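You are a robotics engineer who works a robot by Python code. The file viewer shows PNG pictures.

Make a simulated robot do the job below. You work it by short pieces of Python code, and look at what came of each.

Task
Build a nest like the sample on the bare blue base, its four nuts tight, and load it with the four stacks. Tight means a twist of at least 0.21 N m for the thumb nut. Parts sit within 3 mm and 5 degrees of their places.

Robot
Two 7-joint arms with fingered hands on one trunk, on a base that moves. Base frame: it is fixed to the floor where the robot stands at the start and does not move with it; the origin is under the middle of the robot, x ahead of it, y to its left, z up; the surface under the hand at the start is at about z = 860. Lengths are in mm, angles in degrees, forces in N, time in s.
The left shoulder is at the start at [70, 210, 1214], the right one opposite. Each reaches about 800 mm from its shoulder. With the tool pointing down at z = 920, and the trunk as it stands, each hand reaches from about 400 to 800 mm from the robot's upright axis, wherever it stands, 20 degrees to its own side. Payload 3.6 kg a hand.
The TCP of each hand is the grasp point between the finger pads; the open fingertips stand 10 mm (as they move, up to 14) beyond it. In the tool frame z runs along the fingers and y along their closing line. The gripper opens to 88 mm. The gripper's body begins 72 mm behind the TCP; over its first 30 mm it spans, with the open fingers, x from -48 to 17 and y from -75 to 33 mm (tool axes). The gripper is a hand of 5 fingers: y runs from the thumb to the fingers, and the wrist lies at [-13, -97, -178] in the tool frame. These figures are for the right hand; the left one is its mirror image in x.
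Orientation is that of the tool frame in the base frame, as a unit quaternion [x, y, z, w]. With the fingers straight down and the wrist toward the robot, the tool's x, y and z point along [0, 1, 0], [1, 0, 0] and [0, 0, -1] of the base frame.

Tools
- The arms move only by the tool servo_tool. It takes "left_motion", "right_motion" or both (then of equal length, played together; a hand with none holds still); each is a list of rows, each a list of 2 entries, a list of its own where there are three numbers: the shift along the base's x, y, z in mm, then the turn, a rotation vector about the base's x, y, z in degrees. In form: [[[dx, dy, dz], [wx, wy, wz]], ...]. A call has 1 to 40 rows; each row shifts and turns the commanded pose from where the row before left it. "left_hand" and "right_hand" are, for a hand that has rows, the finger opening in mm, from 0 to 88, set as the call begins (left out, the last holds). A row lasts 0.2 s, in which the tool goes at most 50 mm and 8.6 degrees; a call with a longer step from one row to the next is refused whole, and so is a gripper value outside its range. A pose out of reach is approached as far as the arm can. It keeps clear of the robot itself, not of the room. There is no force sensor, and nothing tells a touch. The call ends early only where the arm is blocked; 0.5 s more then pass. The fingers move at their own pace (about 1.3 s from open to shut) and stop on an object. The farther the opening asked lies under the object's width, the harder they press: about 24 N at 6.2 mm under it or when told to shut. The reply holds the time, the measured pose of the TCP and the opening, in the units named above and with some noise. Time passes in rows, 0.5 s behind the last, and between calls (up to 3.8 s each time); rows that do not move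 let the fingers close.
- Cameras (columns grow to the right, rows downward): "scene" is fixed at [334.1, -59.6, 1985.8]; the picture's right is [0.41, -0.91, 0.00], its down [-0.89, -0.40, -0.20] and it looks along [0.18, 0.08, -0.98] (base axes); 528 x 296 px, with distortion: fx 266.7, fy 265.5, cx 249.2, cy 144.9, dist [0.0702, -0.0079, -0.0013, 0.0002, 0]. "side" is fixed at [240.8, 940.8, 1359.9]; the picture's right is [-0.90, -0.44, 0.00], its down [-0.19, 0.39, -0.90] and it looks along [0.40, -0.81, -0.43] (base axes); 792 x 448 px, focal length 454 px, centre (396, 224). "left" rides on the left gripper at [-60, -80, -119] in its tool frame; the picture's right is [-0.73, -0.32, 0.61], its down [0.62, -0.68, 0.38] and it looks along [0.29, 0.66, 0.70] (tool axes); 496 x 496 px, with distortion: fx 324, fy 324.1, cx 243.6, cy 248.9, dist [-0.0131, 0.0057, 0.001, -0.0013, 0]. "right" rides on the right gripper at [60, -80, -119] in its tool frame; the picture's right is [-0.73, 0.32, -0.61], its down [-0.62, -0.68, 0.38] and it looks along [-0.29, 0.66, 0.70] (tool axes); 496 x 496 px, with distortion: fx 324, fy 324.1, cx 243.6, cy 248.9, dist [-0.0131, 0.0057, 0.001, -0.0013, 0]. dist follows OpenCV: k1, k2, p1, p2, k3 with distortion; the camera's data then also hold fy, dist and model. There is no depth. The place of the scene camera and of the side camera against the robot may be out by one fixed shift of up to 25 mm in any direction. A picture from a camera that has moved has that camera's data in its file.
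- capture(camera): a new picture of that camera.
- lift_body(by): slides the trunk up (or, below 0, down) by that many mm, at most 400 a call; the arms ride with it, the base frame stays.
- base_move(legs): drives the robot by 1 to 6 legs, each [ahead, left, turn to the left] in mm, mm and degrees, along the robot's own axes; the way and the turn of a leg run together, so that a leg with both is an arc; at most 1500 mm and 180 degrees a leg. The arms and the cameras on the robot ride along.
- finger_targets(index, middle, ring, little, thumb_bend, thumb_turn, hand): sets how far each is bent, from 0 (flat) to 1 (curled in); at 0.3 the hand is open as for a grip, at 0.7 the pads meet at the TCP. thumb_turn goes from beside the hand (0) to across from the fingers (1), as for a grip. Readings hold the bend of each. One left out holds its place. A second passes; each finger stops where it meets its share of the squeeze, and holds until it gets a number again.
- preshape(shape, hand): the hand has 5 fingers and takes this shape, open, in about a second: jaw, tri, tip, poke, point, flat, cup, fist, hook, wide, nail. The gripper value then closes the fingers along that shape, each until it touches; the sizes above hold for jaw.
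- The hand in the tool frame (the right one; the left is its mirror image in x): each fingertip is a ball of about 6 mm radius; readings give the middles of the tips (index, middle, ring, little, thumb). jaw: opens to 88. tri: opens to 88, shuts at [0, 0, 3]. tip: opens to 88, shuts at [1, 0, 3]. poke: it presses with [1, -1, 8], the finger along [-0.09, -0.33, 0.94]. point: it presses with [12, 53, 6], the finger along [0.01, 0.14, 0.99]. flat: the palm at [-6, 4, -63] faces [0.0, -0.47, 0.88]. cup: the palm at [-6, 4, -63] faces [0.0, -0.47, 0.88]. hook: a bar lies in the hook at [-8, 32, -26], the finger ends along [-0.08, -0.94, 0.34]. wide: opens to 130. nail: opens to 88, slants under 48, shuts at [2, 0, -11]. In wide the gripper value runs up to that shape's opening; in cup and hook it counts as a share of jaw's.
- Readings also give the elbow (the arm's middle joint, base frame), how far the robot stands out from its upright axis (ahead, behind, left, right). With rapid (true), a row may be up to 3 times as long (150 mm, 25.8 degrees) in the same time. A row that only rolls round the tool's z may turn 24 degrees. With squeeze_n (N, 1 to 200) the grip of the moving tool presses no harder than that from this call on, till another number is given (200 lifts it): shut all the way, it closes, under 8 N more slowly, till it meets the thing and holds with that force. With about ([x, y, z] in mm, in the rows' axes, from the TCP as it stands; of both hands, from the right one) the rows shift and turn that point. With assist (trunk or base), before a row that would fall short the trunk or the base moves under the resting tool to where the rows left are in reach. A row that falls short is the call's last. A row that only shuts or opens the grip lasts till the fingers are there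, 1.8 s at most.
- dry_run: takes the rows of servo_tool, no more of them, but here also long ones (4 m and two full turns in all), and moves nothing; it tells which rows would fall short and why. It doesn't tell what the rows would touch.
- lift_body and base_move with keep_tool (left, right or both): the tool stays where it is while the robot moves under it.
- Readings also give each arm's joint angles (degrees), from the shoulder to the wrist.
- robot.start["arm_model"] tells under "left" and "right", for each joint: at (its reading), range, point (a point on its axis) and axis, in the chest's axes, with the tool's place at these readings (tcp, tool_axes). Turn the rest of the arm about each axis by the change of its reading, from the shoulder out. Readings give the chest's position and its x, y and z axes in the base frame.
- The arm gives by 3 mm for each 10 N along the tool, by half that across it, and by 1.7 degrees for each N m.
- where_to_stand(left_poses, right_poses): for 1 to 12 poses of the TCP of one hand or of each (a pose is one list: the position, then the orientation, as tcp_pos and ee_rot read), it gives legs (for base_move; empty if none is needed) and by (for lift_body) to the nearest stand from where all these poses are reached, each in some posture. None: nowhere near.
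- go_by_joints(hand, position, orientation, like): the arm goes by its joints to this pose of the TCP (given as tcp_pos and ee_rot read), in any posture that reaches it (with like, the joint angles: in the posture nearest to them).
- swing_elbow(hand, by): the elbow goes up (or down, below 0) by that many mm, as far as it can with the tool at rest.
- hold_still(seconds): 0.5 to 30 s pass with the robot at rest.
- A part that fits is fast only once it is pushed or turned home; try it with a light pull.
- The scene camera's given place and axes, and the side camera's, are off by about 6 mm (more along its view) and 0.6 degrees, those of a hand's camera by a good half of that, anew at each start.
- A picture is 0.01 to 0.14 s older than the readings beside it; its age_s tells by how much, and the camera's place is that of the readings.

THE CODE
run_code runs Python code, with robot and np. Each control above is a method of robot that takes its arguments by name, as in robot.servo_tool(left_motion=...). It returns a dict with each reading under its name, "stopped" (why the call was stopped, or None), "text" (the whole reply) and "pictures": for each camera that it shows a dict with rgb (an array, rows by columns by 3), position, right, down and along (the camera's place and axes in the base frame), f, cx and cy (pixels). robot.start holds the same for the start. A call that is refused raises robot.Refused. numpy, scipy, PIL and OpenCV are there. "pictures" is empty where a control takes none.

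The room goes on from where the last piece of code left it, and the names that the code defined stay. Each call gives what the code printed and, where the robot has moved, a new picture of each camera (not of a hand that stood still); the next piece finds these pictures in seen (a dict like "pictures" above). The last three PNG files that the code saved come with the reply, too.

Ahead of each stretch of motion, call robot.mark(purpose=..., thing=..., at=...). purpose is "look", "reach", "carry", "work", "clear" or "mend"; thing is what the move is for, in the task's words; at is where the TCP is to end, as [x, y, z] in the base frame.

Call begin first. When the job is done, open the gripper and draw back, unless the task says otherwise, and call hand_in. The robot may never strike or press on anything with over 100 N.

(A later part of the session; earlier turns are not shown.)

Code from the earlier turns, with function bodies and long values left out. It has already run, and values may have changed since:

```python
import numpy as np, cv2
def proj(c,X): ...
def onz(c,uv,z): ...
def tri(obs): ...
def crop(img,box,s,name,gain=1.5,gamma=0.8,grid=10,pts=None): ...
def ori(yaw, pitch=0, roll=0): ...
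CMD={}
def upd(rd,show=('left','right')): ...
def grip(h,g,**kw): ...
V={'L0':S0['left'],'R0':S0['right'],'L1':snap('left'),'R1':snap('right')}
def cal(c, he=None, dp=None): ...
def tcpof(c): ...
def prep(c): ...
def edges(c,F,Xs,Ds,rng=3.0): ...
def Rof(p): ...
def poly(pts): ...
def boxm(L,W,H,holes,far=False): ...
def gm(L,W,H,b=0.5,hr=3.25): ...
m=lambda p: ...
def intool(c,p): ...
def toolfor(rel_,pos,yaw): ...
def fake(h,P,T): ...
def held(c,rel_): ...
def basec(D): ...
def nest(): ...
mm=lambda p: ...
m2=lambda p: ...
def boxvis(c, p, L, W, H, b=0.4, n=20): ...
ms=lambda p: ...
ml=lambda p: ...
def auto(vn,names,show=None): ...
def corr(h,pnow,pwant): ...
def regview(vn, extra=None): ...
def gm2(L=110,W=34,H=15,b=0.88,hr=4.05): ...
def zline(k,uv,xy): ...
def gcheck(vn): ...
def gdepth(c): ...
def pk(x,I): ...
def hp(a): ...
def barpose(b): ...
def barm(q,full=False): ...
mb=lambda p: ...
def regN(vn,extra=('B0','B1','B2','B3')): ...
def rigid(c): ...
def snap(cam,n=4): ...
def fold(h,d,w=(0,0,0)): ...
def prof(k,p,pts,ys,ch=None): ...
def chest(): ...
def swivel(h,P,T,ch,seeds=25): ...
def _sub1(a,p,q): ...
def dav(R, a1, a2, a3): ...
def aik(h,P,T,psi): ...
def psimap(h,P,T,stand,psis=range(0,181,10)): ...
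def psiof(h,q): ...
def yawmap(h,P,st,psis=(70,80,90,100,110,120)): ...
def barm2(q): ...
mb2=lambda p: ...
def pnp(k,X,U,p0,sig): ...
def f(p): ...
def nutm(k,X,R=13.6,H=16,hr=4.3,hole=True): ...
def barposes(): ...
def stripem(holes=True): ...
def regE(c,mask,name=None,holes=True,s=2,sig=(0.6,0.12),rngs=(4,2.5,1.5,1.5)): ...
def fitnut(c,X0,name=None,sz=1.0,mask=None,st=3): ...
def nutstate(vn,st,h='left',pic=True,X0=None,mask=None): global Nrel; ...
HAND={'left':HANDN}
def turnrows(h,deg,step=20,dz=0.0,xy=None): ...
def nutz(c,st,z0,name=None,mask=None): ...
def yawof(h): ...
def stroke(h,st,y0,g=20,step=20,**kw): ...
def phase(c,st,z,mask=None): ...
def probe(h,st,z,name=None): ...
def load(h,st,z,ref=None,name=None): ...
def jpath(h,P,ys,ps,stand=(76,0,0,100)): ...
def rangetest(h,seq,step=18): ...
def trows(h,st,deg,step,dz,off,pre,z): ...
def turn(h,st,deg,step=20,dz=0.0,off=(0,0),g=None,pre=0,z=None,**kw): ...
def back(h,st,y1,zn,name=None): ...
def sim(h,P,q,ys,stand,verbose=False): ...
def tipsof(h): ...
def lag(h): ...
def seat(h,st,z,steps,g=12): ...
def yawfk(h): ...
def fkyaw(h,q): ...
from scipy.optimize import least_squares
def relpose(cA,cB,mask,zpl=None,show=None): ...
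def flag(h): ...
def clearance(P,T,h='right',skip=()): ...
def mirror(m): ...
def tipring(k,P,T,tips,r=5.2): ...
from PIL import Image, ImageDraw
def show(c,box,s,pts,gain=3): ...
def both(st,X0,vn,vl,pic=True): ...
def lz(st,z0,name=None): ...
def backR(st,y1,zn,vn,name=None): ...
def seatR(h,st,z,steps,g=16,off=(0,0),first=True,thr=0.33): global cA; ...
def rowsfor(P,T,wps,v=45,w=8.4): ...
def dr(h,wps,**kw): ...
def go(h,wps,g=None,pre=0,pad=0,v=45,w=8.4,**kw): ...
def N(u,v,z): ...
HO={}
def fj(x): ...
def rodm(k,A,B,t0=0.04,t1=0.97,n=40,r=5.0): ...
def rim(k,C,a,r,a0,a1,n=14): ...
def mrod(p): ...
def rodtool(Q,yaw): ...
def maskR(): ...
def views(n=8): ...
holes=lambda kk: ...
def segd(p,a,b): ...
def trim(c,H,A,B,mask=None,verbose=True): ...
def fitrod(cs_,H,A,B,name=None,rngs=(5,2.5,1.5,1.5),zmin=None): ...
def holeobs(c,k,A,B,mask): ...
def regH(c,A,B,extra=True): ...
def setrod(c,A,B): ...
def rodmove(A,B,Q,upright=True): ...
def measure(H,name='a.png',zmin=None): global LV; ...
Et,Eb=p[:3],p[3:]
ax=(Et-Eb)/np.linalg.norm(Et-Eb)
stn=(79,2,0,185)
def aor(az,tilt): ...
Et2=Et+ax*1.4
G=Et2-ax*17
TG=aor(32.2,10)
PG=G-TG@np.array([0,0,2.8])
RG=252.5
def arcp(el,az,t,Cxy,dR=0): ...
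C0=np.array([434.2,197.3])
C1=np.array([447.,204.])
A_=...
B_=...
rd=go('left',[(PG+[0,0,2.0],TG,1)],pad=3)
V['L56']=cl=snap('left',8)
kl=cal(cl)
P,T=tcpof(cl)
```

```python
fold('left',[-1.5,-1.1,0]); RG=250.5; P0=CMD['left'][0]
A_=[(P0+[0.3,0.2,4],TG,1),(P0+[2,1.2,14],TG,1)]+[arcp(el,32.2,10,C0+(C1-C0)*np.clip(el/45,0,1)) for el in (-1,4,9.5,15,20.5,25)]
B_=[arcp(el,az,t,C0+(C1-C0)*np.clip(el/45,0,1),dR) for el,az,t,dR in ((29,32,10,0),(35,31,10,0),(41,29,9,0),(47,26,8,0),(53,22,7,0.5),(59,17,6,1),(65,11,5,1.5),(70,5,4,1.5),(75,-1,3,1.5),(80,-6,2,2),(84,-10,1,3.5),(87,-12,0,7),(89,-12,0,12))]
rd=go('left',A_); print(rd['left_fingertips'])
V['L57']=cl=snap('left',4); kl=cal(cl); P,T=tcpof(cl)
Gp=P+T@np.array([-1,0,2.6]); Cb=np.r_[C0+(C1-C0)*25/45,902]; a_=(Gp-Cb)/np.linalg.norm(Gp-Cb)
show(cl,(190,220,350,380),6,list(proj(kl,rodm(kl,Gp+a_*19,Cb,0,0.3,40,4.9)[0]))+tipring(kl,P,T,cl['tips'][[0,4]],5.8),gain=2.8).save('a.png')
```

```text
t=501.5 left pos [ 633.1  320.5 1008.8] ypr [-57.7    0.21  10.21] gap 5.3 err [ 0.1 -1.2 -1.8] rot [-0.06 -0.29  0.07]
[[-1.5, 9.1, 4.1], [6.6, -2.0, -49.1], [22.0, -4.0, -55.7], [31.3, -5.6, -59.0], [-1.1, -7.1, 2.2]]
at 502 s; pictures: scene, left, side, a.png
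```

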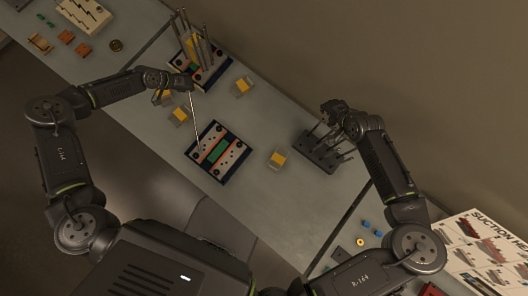

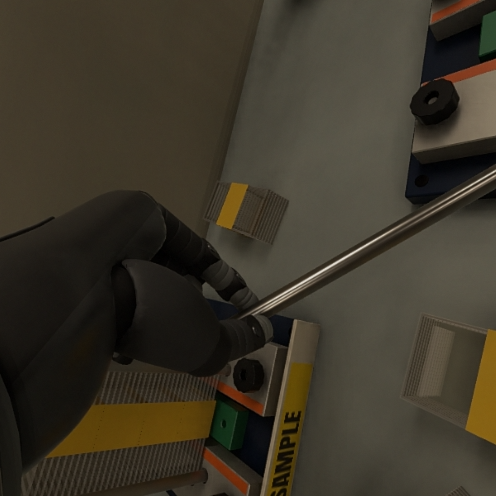

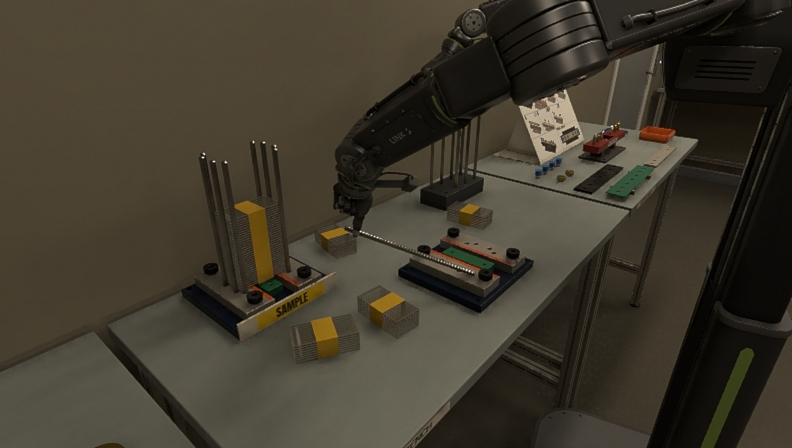

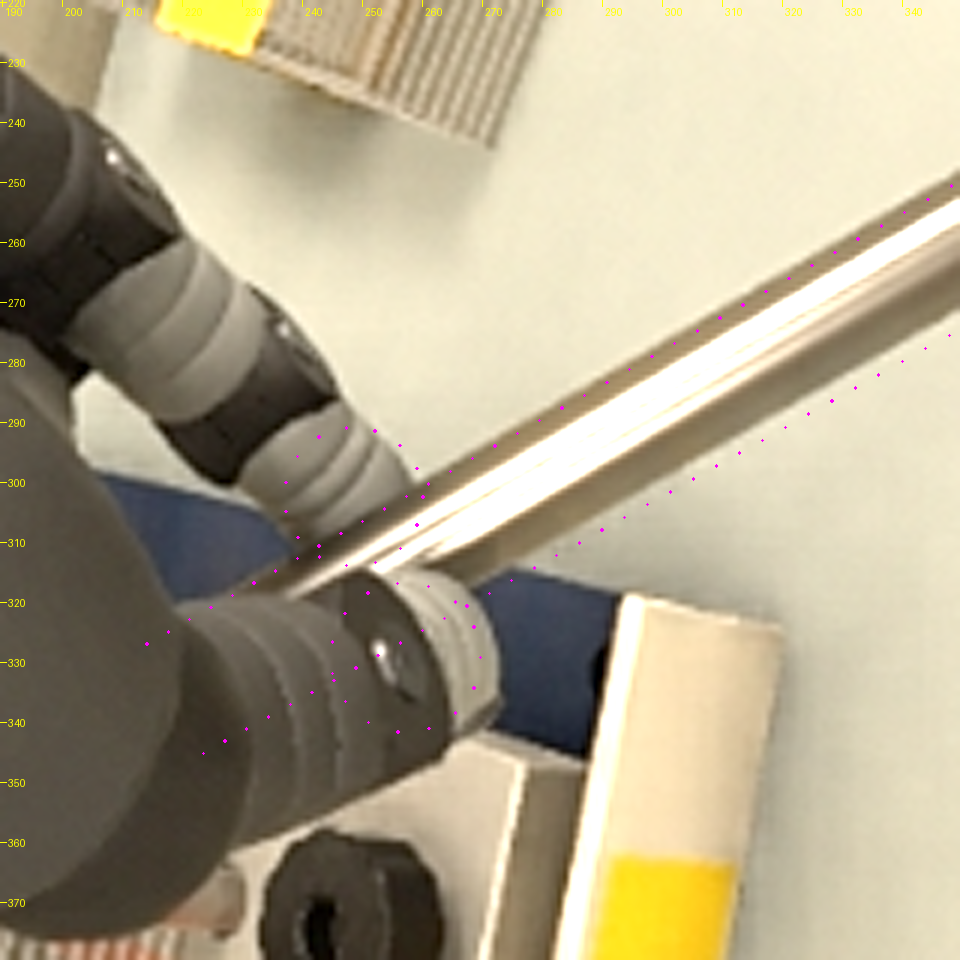

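```python
cs=snap('side',4); print(onz(cal(cs),np.array([473.,272.7]),902),Cb)
rd=go('left',B_,pad=2); print(rd['left_fingertips'],rd['left_joint angles'])
```

```text
[443.67 196.81 902.  ] [441.31 201.02 902.  ]
t=505.1 left pos [ 451.4  200.9 1160.9] ypr [-102.06    0.1     0.13] gap 3.7 err [-0.1 -2.1 -2.2] rot [-0.13 -0.1  -0.06]
[[-0.7, 5.7, 3.1], [6.9, -2.7, -40.7], [21.1, -6.5, -48.2], [29.3, -7.0, -53.2], [0.2, -6.4, 2.2]] [93.4, 71.0, -105.3, 120.1, 118.5, -59.0, -65.2]
at 505 s; pictures: scene, left, side
```

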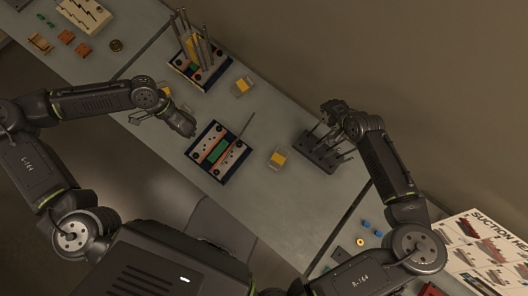

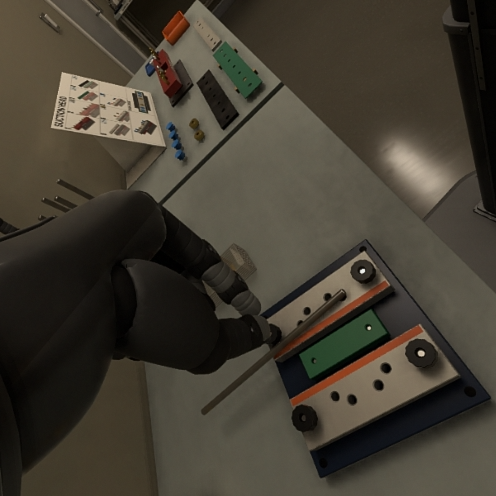

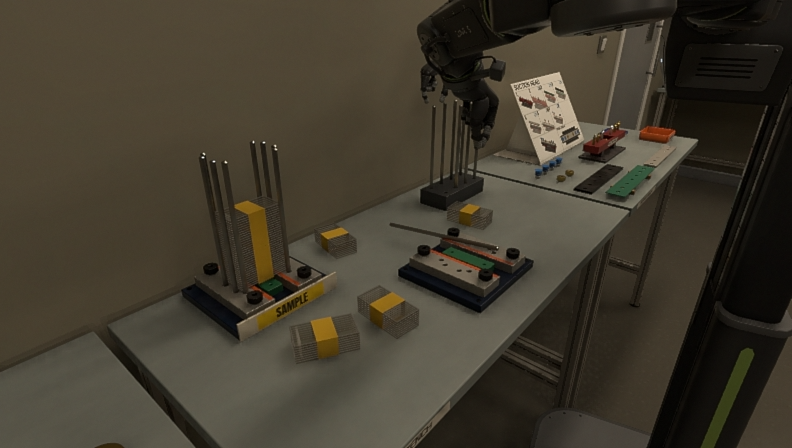

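```python
V['L58']=cl=snap('left',8); regE(cl,HAND['left'],sig=(1.5,0.2),name='c.png'); cs=snap('side',8); kl,ks=cal(cl),cal(cs)
crop(cs,(370,195,540,315),6,'b.png',gain=2,grid=10)
Et,e1=tri([(kl,np.array([204.5,412.])),(ks,np.array([390.5,225.]))]); Eb,e2=tri([(kl,np.array([343.,294.])),(ks,np.array([498.,248.]))]); print(Et,e1,Eb,e2,np.linalg.norm(Et-Eb))
W_=Image.new('RGB',(1000,500)); W_.paste(show(cl,(190,385,240,435),10,[],gain=2),(0,0)); W_.paste(show(cl,(310,275,360,325),10,[],gain=2),(500,0)); W_.save('a.png')
```

```text
regE dp [ 0.37 -0.91 -0.72 -0.09  0.08  0.03] n 254 med 0.29
[696.73  53.71 889.  ] [0.3743363756221659, 0.2160488055706897] [424.93  98.55 913.29] [2.932924647274318, 1.726795426292835] 276.5380893686591
at 506 s; pictures: c.png, b.png, a.png
```

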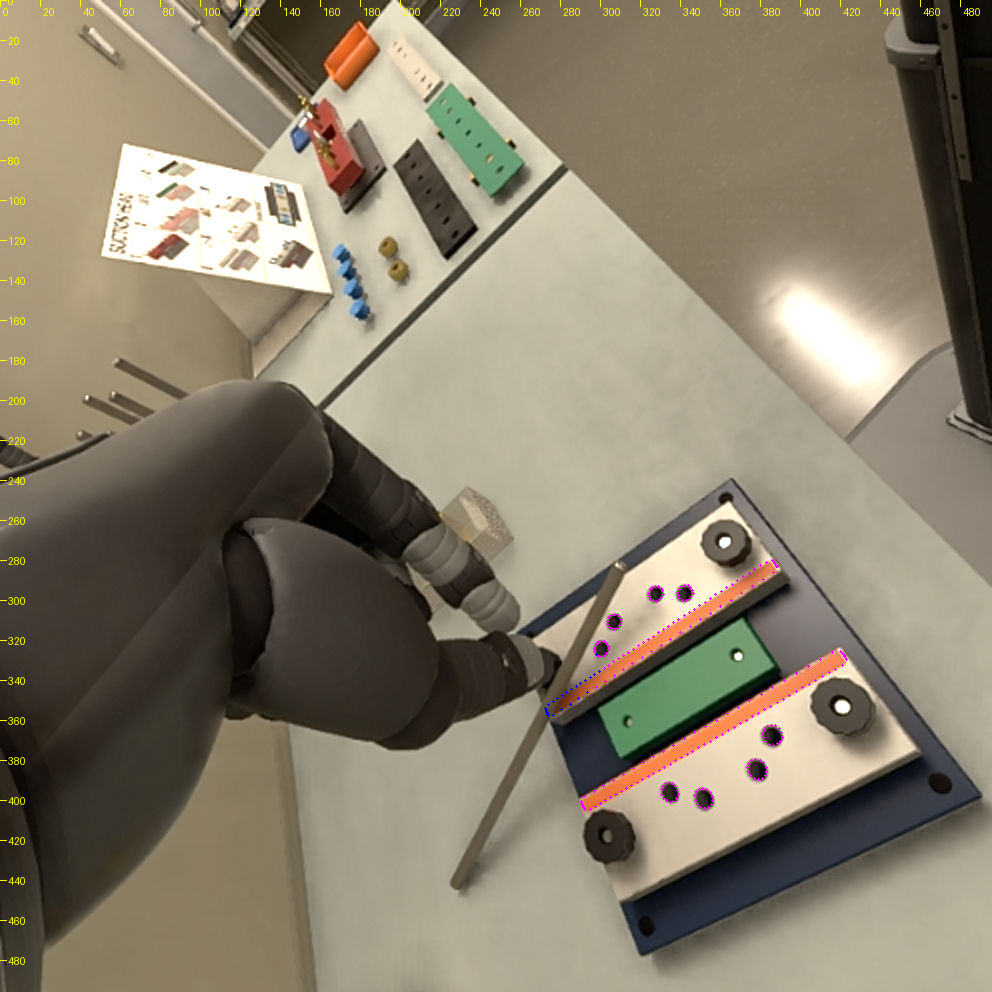

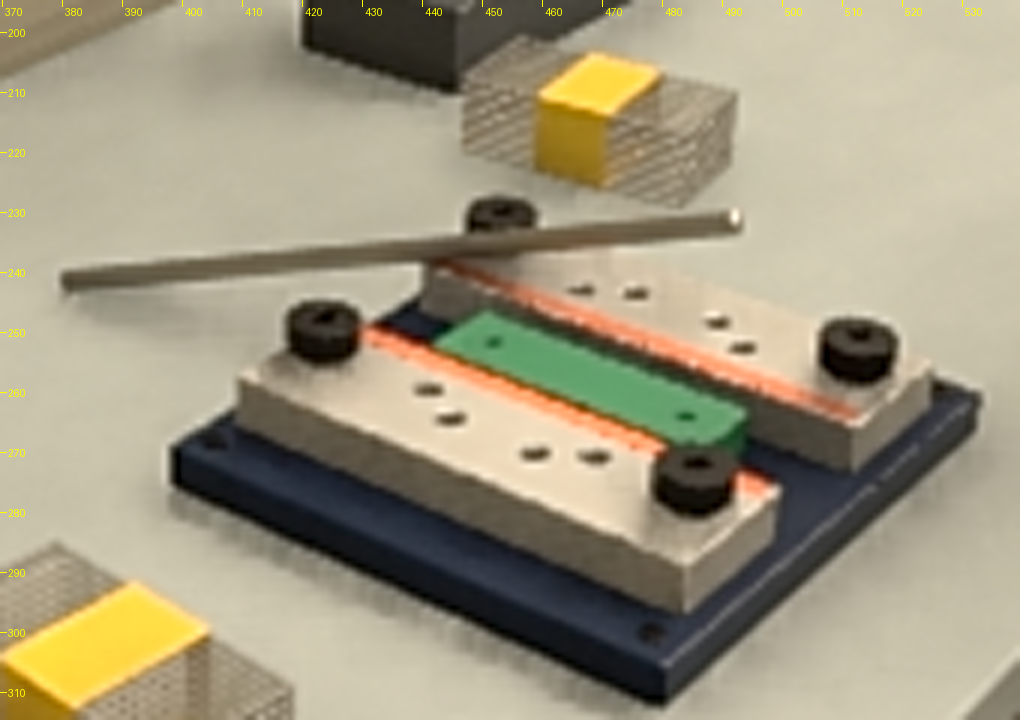

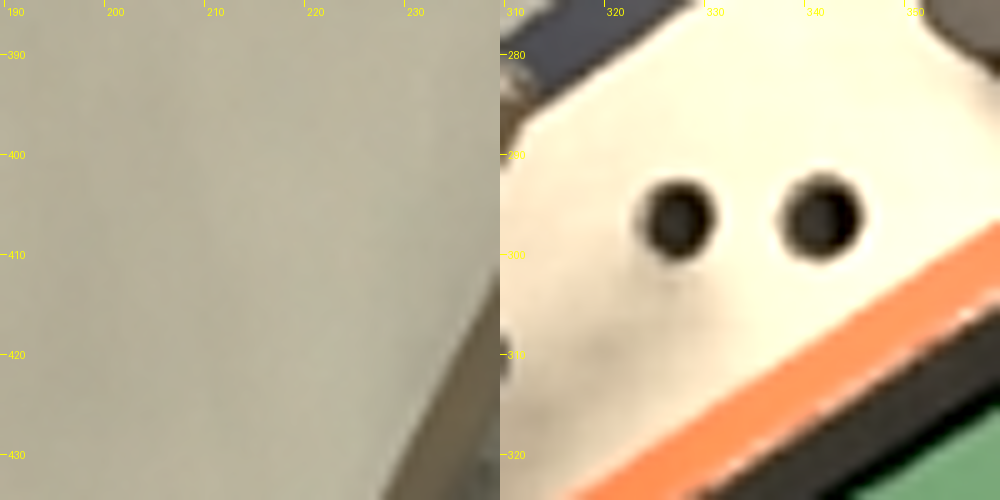

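```python
def fitfree(cs_,Et,Eb,rngs=(3,2,1.5,1.5),masks=None):
    kk=[cal(x) for x in cs_]; Fs=[prep(x) for x in cs_]; p=np.r_[Et,Eb]; p0=p.copy()
    for rng in rngs:
        D=[]
        for k_,F,cc in zip(kk,Fs,cs_):
            X,Tn=rodm(k_,p[:3],p[3:],0.02,0.98,70,4.9); E,nr,ok=edges(k_,F,X,Tn,rng if cc['cam'] in('left','right') else 1.2); h_,w_=k_['rgb'].shape[:2]
            u=proj(k_,X); ok&=(u[:,0]>3)&(u[:,1]>3)&(u[:,0]<w_-4)&(u[:,1]<h_-4)&((X-k_['position'])@k_['along']>20); q=np.clip(E.round().astype(int),0,[w_-1,h_-1])
            if cc['cam'] in HAND: ok&=~HAND[cc['cam']][q[:,1],q[:,0]]
            D.append((k_,E,nr,ok))
        fq=lambda p:np.concatenate([((proj(k_,rodm(k_,p[:3],p[3:],0.02,0.98,70,4.9)[0])-E)*nr).sum(1)[ok]/0.5 for k_,E,nr,ok in D]+[np.repeat((p-p0)/1.5/2,4)])
        so=least_squares(fq,p,loss='cauchy'); p=so.x
    ax=(p[:3]-p[3:])/np.linalg.norm(p[:3]-p[3:]); print('  ends',p[:3],p[3:],'L %.1f az %.1f el %.1f'%(np.linalg.norm(p[:3]-p[3:]),np.degrees(np.arctan2(ax[1],ax[0])),np.degrees(np.arcsin(ax[2]))),[int(d[3].sum()) for d in D],np.median(np.abs(so.fun[:-24])).round(2)*0.5)
    return p[:3],p[3:]
V['L58']=cl=snap('left',8); regE(cl,HAND['left'],sig=(1.5,0.2)); cs=snap('side',8); kl,ks=cal(cl),cal(cs); csc=snap('scene',8)
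Et,e1=tri([(kl,np.array([228.5,442.5])),(ks,np.array([380.3,241.5]))]); Eb,e2=tri([(kl,np.array([311,283.])),(ks,np.array([492.3,231.5]))]); print(Et,e1,Eb,e2,np.linalg.norm(Et-Eb))
Et,Eb=fitfree([cl,cs],Et,Eb)
W_=Image.new('RGB',(1000,1000)); pts=proj(kl,rodm(kl,Et,Eb,0,1,40,4.9)[0]); W_.paste(show(cl,(210,410,260,460),10,[],gain=2),(0,0)); W_.paste(show(cl,(285,265,335,315),10,[],gain=2),(500,0))
W_.paste(show(cl,(150,230,400,480),2,pts,gain=2),(0,500)); kc=cal(csc); W_.paste(show(csc,(180,85,280,185),5,proj(kc,np.array([Et,Eb,(Et+Eb)/2])),gain=2),(500,500)); W_.save('a.png')
```

```text
regE dp [ 0.46 -0.9  -0.78 -0.1   0.1   0.03] n 254 med 0.3
[698.84 101.49 864.95] [0.4561080752375048, 0.2535557030800735] [443.76  69.22 934.44] [0.21976261271912592, 0.11686171373785868] 266.34243186252405
  ends [698.97  99.53 864.76] [443.58  65.97 932.37] L 266.3 az 7.5 el -14.7 [92, 140] 0.205
at 506 s; pictures: a.png
```

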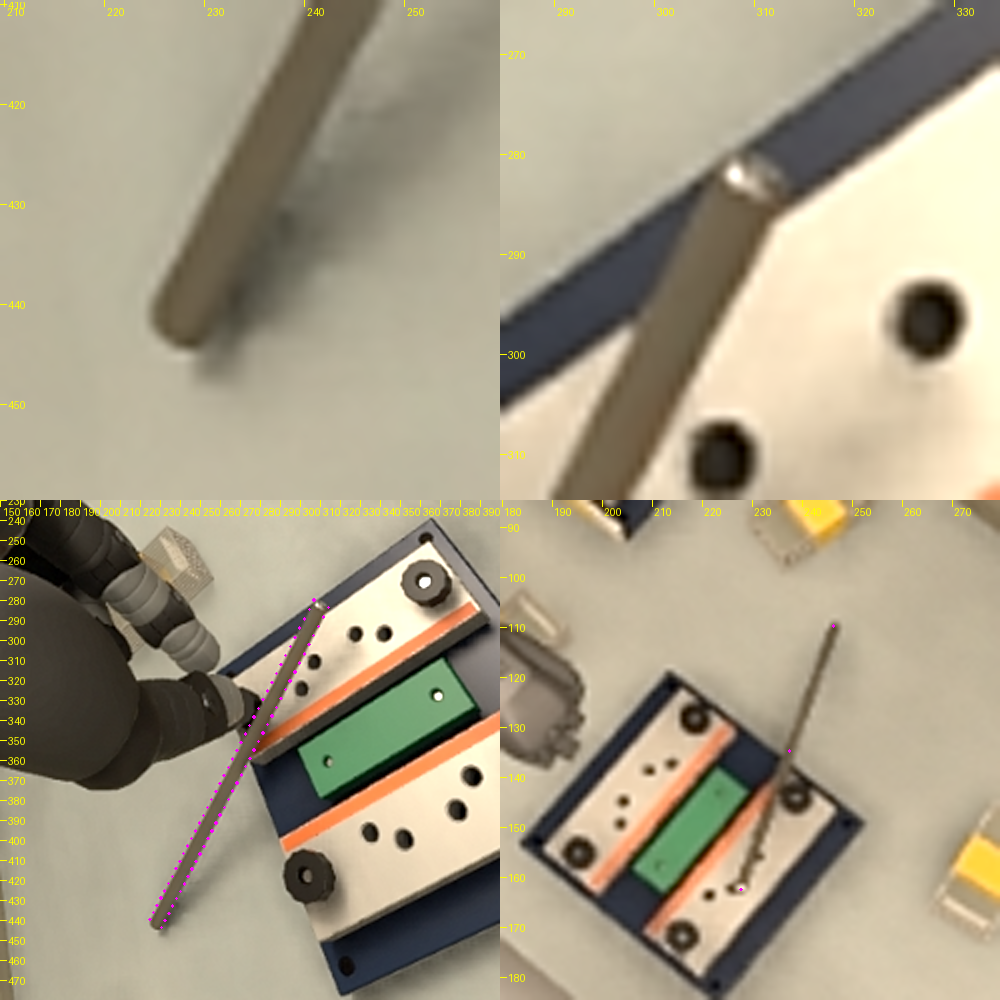

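```python
Et,e1=tri([(kl,np.array([227.7,442.8])),(ks,np.array([380.0,241.6]))]); Eb,e2=tri([(kl,np.array([309.7,282.4])),(ks,np.array([492.8,231.4]))]); print(Et,e1,Eb,e2,np.linalg.norm(Et-Eb))
Et,Eb=fitfree([cl,cs,csc],Et,Eb)
d_=(Et-Eb)/np.linalg.norm(Et-Eb); AZ=np.degrees(np.arctan2(d_[1],d_[0])); G=Eb+18*d_; print(G,AZ)
def swing(el,az,t,Fxy,R=251.5,dR=0):
    e_,a_=np.radians(el),np.radians(az); Tt=aor(az,t)
    Gp=np.r_[Fxy,860.3+4.5*np.cos(e_)]+(R+dR)*np.array([-np.cos(e_)*np.cos(a_),-np.cos(e_)*np.sin(a_),np.sin(e_)]); return (Gp-Tt@np.array([0,1.0,2.8]),Tt,1)
TG=aor(AZ,42); PG=G-TG@np.array([0,1.0,2.8]); P0,T0=CMD['left']
app=[(np.array([445,150,1070.]),aor(-3,18)),(PG+[-8,0,42],TG)]
F0_=Et[:2]; F1_=Et[:2]-50*d_[:2]/np.linalg.norm(d_[:2])
els=[16,18,22,27,32,38,44,50,56,62,68,74,79,83,87,90]
arc=[swing(el,AZ,(90-el)-33*np.clip((70-el)/55,0,1),F0_+(F1_-F0_)*np.clip((el-17)/45,0,1),dR=np.clip((el-60)/20,0,1)) for el in els]
print([w[0].round().tolist() for w in arc])
top=arc[-1][0]; Hh=np.r_[HO['Rfc'][:2],1160]
for yw in (-83,-60,-45):
    print(yw,dr('left',app+[(PG,TG,2)]+arc+[(top+[0,0,62],arc[-1][1]),(Hh,ori(yw)),(Hh-[0,0,30],ori(yw))]))
print(dr('left',app+[(PG,TG,2)]))
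for t in (30,42,50): print(t,psimap('left',PG,aor(AZ,t),stn),[x[1].round().tolist() for x in aik('left',PG-[79,2,1399],aor(AZ,t),100) if x[1][1]<95][:2])
```

```text
[700.46 100.59 864.1 ] [0.19689259518585486, 0.10788478277013168] [443.93  66.43 933.42] [0.6776046389054557, 0.38865302467162643] 267.9216588200323
  ends [700.59  99.55 864.12] [443.76  66.45 932.74] L 267.9 az 7.3 el -14.8 [92, 140, 140] 0.2
[461.01  68.67 928.13] 7.344954087637762
[[459.0, 69.0, 936.0], [460.0, 70.0, 944.0], [462.0, 70.0, 961.0], [466.0, 70.0, 981.0], [471.0, 71.0, 1000.0], [479.0, 72.0, 1021.0], [490.0, 73.0, 1041.0], [502.0, 75.0, 1058.0], [517.0, 77.0, 1074.0], [533.0, 79.0, 1087.0], [556.0, 82.0, 1098.0], [581.0, 85.0, 1107.0], [603.0, 88.0, 1112.0], [620.0, 90.0, 1114.0], [638.0, 92.0, 1115.0], [651.0, 94.0, 1116.0]]
-83 (32, 'every row is in reach')
-60 (32, 'every row is in reach')
-45 (33, 'every row is in reach')
(9, 'every row is in reach')
30 +++++++++----333333 [[59.0, 41.0, -119.0, 111.0, -13.0, -35.0, 39.0], [59.0, 41.0, -119.0, 111.0, 167.0, 35.0, -141.0]]
42 +++++--------333333 [[56.0, 39.0, -123.0, 111.0, -31.0, -46.0, 46.0], [56.0, 39.0, -123.0, 111.0, 149.0, 46.0, -134.0]]
50 +++----------333333 [[54.0, 37.0, -125.0, 110.0, -40.0, -53.0, 48.0], [54.0, 37.0, -125.0, 110.0, 140.0, 53.0, -132.0]]
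at 506 s; pictures: scene, side
```

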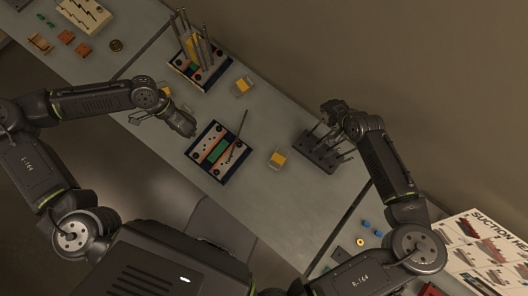

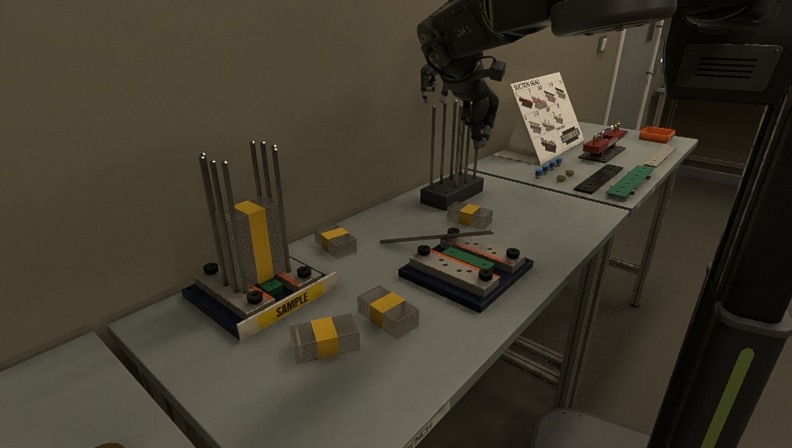

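```python
robot.mark(purpose='mend',thing='fallen rod',at=[float(x) for x in PG])
rd=robot.preshape(shape='tri',hand='left'); upd(rd,['left'])
fold('left',tcpof(V['L58'])[0]-CMD['left'][0])
rd=go('left',app,g=26,squeeze_n=200); print(rd['left_fingertips'],rd['left_joint angles'])
V['L59']=cl=snap('left',8); regE(cl,HAND['left'],sig=(1.5,0.2),name='b.png'); kl=cal(cl); P,T=tcpof(cl); print(P-CMD['left'][0])
show(cl,(200,200,420,420),4,list(proj(kl,rodm(kl,Eb,Et,0,0.5,40,4.9)[0]))+list(proj(kl,rim(kl,Eb,d_,4.9,0,360,20)[0]))+tipring(kl,P,T,cl['tips'][[0,1,4]],5.8),gain=1.8).save('a.png')
```

```text
t=506.6 left pos [ 451.5  200.9 1160.7] ypr [-101.93    0.1     0.13] gap 80.6 err [ 0.  -2.1 -2.4] rot [-0.13 -0.1   0.07]
t=508.9 left pos [449.2  69.5 976.3] ypr [-82.58   0.13  41.8 ] gap 25.0 err [-1.8  0.1  4.1] rot [-0.12  0.18 -0.02]
[[-6.6, 18.5, 3.8], [8.1, 19.2, 3.9], [21.6, -5.6, -46.0], [30.0, -6.5, -51.8], [-0.4, -20.2, 2.3]] [35.5, 49.1, -93.2, 122.4, -17.6, -42.3, 14.8]
  regE dp [ 1.62  0.53 -0.81 -0.09  0.05  0.08] n 164 med 0.21
[-1.33 -0.3   3.89]
at 509 s; pictures: scene, left, side, b.png, a.png
```

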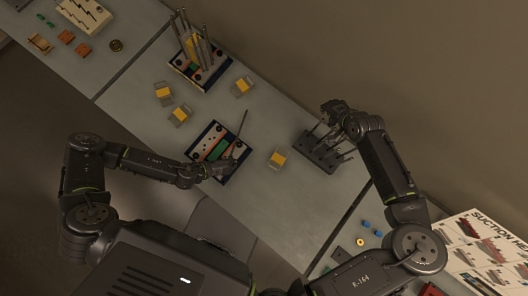

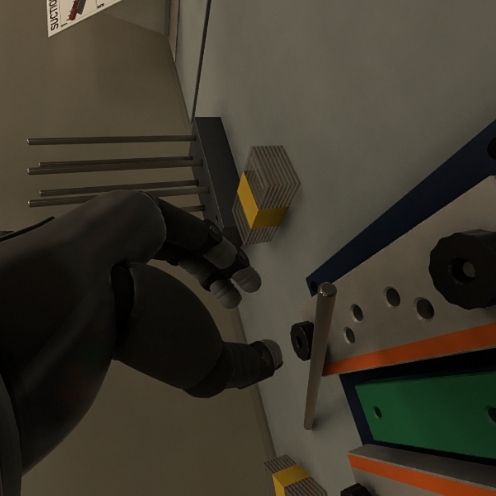

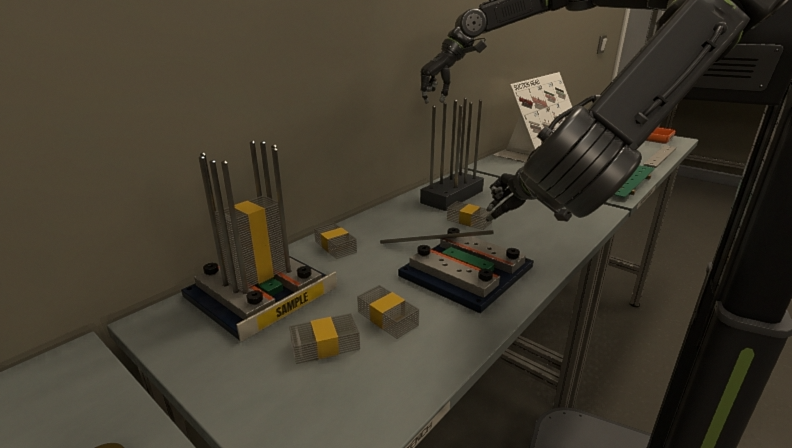

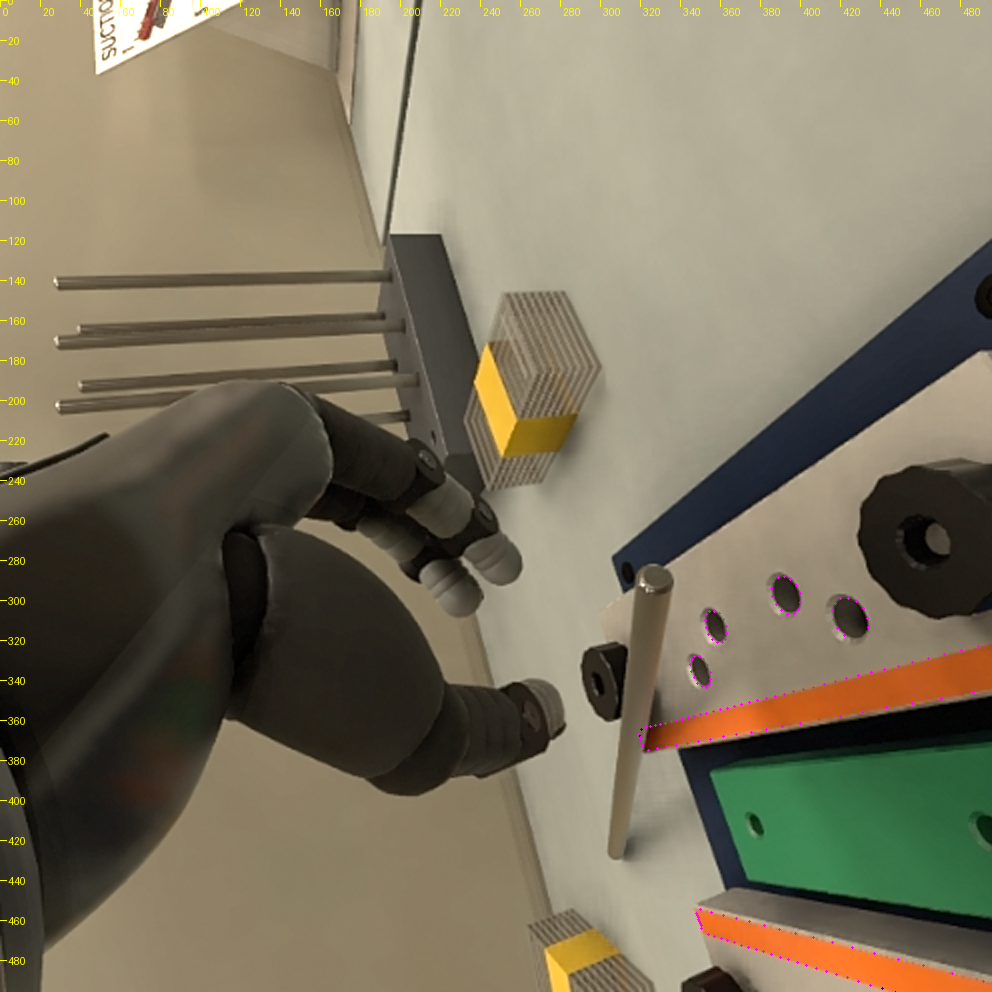

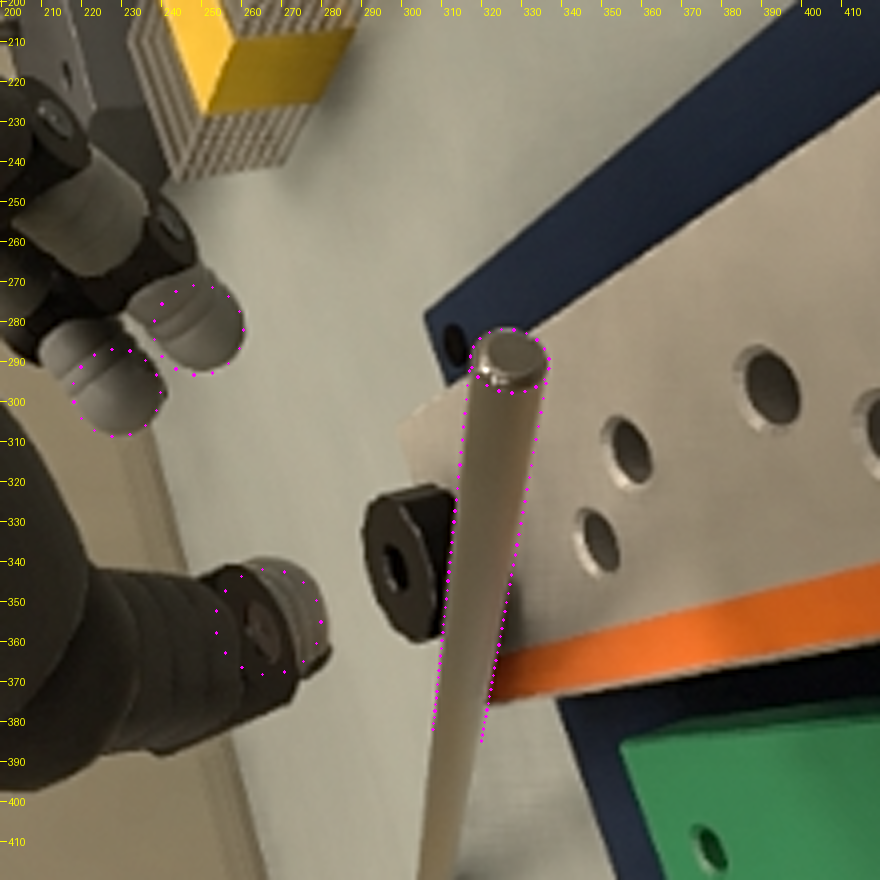

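```python
fold('left',P-CMD['left'][0])
rd=go('left',[(PG+[-2,0,12],TG,2),(PG,TG,2)],pad=1)
V['L60']=cl=snap('left',8); regE(cl,HAND['left'],sig=(1.5,0.2)); kl=cal(cl); P,T=tcpof(cl); print('hand-target',P-PG,'in tool',T.T@(G-P),cl['tips'][[0,1,4]].tolist())
show(cl,(190,240,330,380),6,list(proj(kl,rodm(kl,Eb,Et,0,0.5,40,4.8)[0]))+list(proj(kl,rim(kl,Eb,d_,4.8,0,360,20)[0]))+tipring(kl,P,T,cl['tips'][[0,1,4]],5.8),gain=2).save('a.png')
```

```text
t=510.5 left pos [459.8  71.3 929.2] ypr [-82.52   0.29  42.01] gap 25.0 err [ 0.8  1.9 -1. ] rot [-0.22 -0.04 -0.06]
  regE dp [ 1.13 -0.57 -0.6   0.   -0.03 -0.  ] n 137 med 0.18
hand-target [ 0.07  1.   -1.46] in tool [0.83 1.98 1.59] [[-6.6, 18.5, 3.8], [8.1, 19.2, 3.9], [-0.4, -20.2, 2.3]]
at 511 s; pictures: scene, left, side, a.png
```

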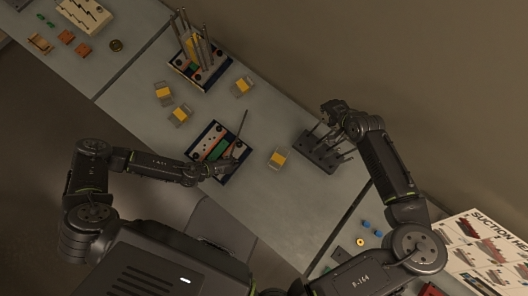

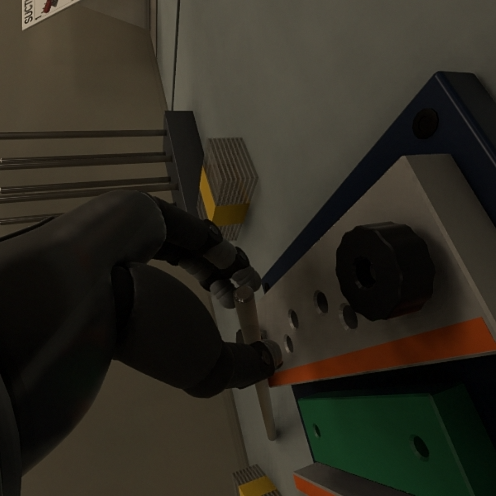

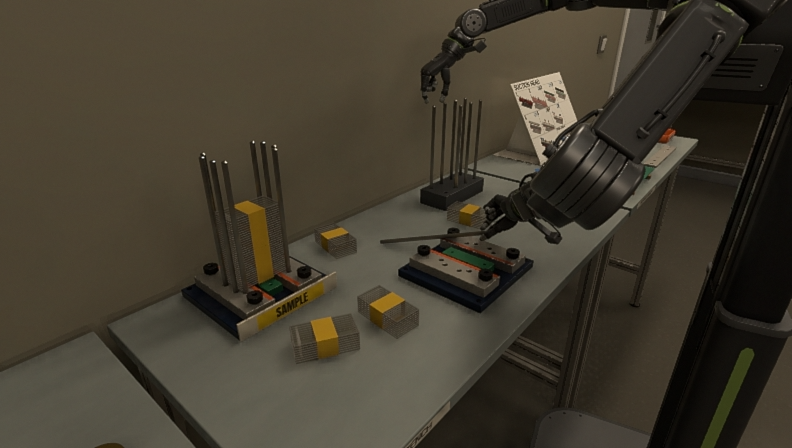

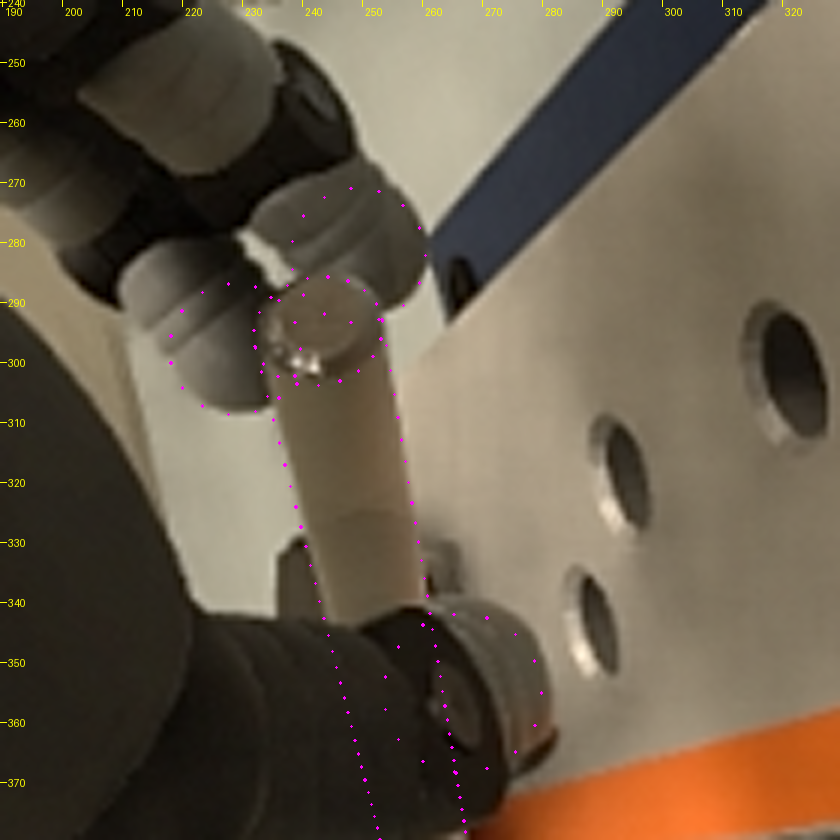

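```python
fold('left',[0,0.8,-1.3])
rd=go('left',[(PG,TG,1)],g=4,pad=3); print(tipsof('left'))
c0=snap('left',3)
arc=[swing(el,AZ,(90-el)-33*np.clip((70-el)/55,0,1),F0_+(F1_-F0_)*np.clip((el-17)/45,0,1),R=251,dR=np.clip((el-60)/20,0,1)) for el in [15.8,18.3,21,26,32,38,44,50,56,62,68,74,79,83,87,90]]
rd=go('left',arc[:2]); print(tipsof('left')); c1=snap('left',3)
rd=robot.hold_still(seconds=2); upd(rd,['left']); print(tipsof('left')); c2=snap('left',3)
W_=Image.new('RGB',(1200,500))
for i,cc in enumerate((c0,c1,c2)): W_.paste(show(cc,(210,265,290,365),5,[],gain=2.2),(400*i,0))
W_.save('a.png')
```

```text
t=511.9 left pos [461.8  70.3 928.8] ypr [-82.66   0.24  42.01] gap 5.7 err [ 2.8  0.9 -1.4] rot [-0.17 -0.04 -0.17]
[[-7.9, 6.2, 2.3], [7.9, 6.9, 3.0], [-0.7, -9.4, 2.3]]
t=512.9 left pos [461.8  71.6 945.4] ypr [-82.64   0.05  40.83] gap 4.0 err [ 0.9  1.9 -0.1] rot [-0.02 -0.15 -0.01]
[[-6.9, 5.0, 2.6], [7.9, 6.9, 3.0], [0.3, -8.2, 1.9]]
t=514.9 left pos [461.6  71.5 945.3] ypr [-82.78   0.    40.94] gap 2.4 err [ 0.7  1.8 -0.2] rot [ 0.03 -0.26 -0.12]
[[-9.2, 6.1, 3.6], [8.0, 6.0, 2.8], [0.1, -9.9, 3.1]]
at 515 s; pictures: scene, left, side, a.png
```

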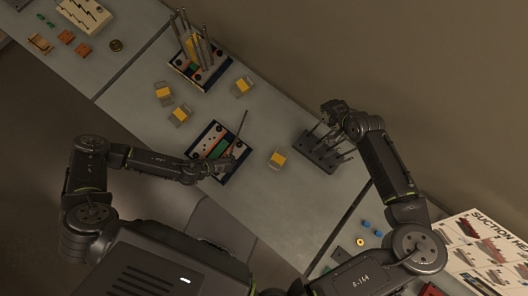

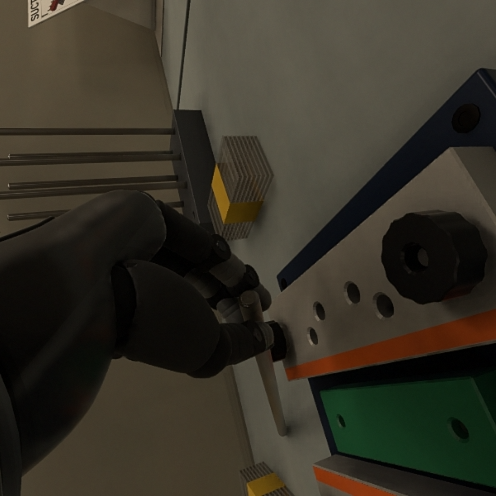

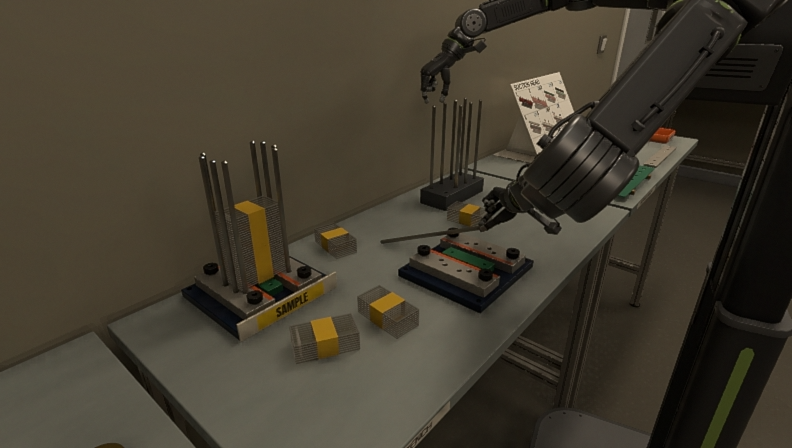

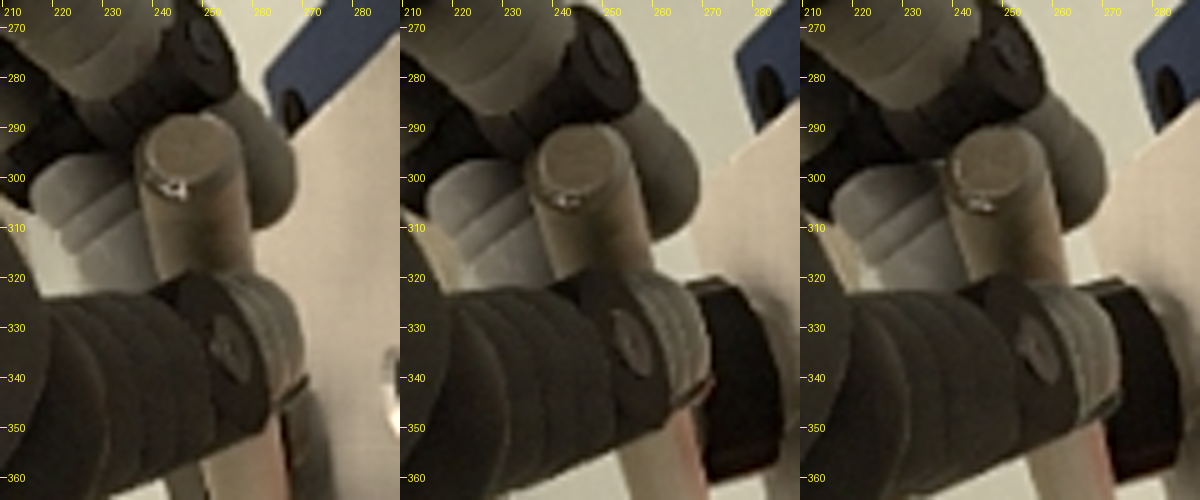

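```python
arc=[swing(el,AZ,min(40.5,90-el),F0_+(F1_-F0_)*np.clip((el-17)/45,0,1),R=251,dR=np.clip((el-60)/20,0,1)) for el in [21,26,32,38,44,50,56,62,68,74,79,83,87,90]]
print(dr('left',arc+[(arc[-1][0]+[0,0,62],arc[-1][1]),(Hh,ori(-60)),(Hh-[0,0,30],ori(-60))]))
rd=go('left',arc); print(tipsof('left'),rd['left_joint angles'])
c0=snap('left',3); cs=snap('side',3)
W_=Image.new('RGB',(1200,500)); W_.paste(show(c0,(200,265,280,365),5,[],gain=2.2),(0,0)); W_.paste(show(c0,(350,320,430,420),5,[],gain=2.2),(400,0)); W_.paste(show(cs,(360,90,440,260),3,[],gain=2.2),(800,0)); W_.save('a.png')
```

```text
(21, 'every row is in reach')
t=518.2 left pos [ 651.6   95.5 1114. ] ypr [-82.78  -0.11   0.01] gap 3.2 err [ 0.7  1.3 -1.1] rot [ 0.11  0.01 -0.12]
[[-7.1, 9.0, 3.6], [8.4, 8.8, 2.9], [0.1, -8.8, 3.4]] [80.2, 33.9, -92.9, 74.0, 113.9, -54.3, -54.1]
at 518 s; pictures: scene, left, side, a.png
```

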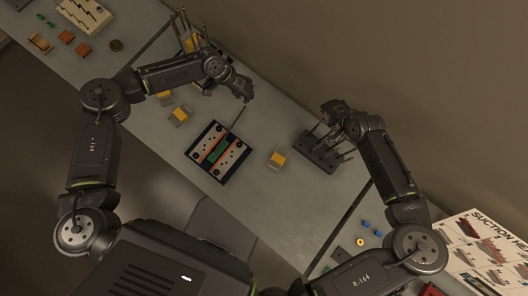

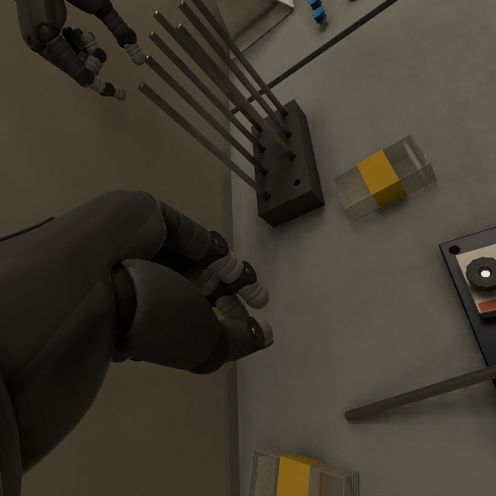

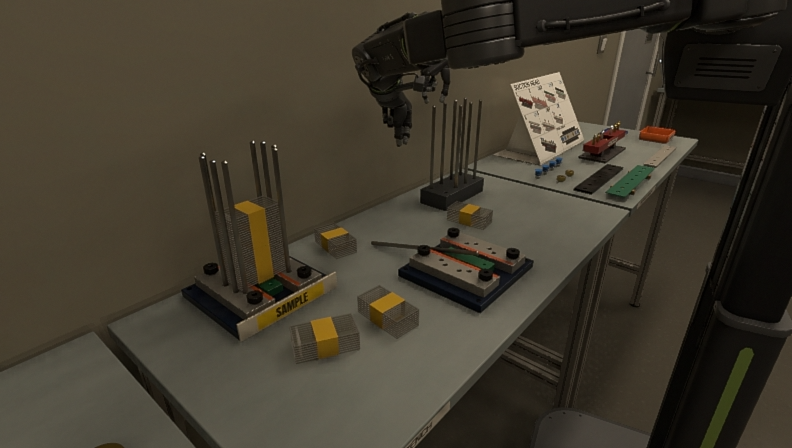

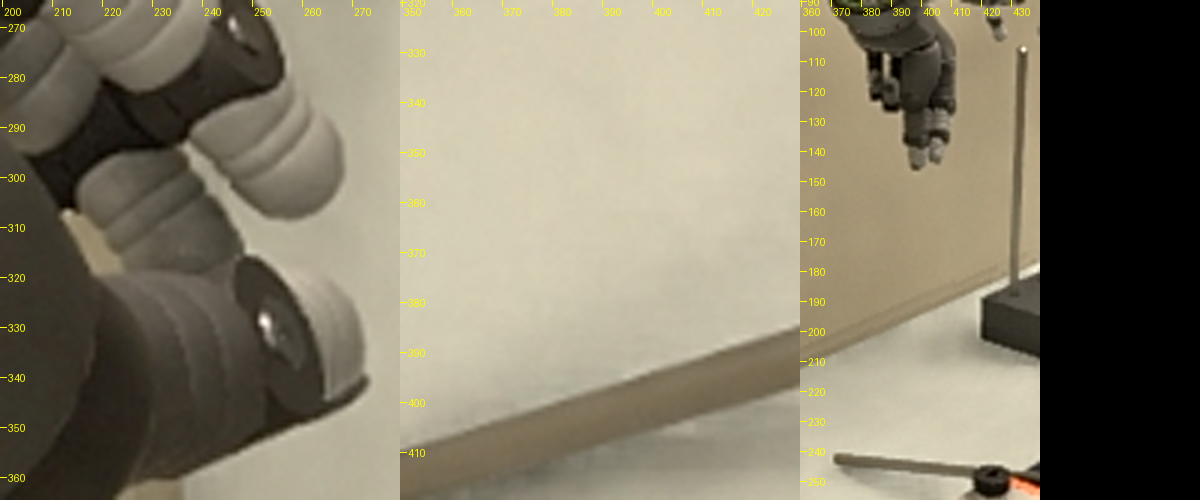

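```python
V['L61']=cl=snap('left',8); cs=snap('side',8); csc=snap('scene',8); kl,ks,kc=cal(cl),cal(cs),cal(csc)
crop(cs,(360,205,540,315),6,'b.png',gain=2,grid=10); crop(csc,(175,85,275,195),8,'c.png',gain=2,grid=10); crop(cl,(300,200,496,496),3,'a.png',gain=2,grid=20)
```

```text
at 518 s; pictures: b.png, c.png, a.png
```

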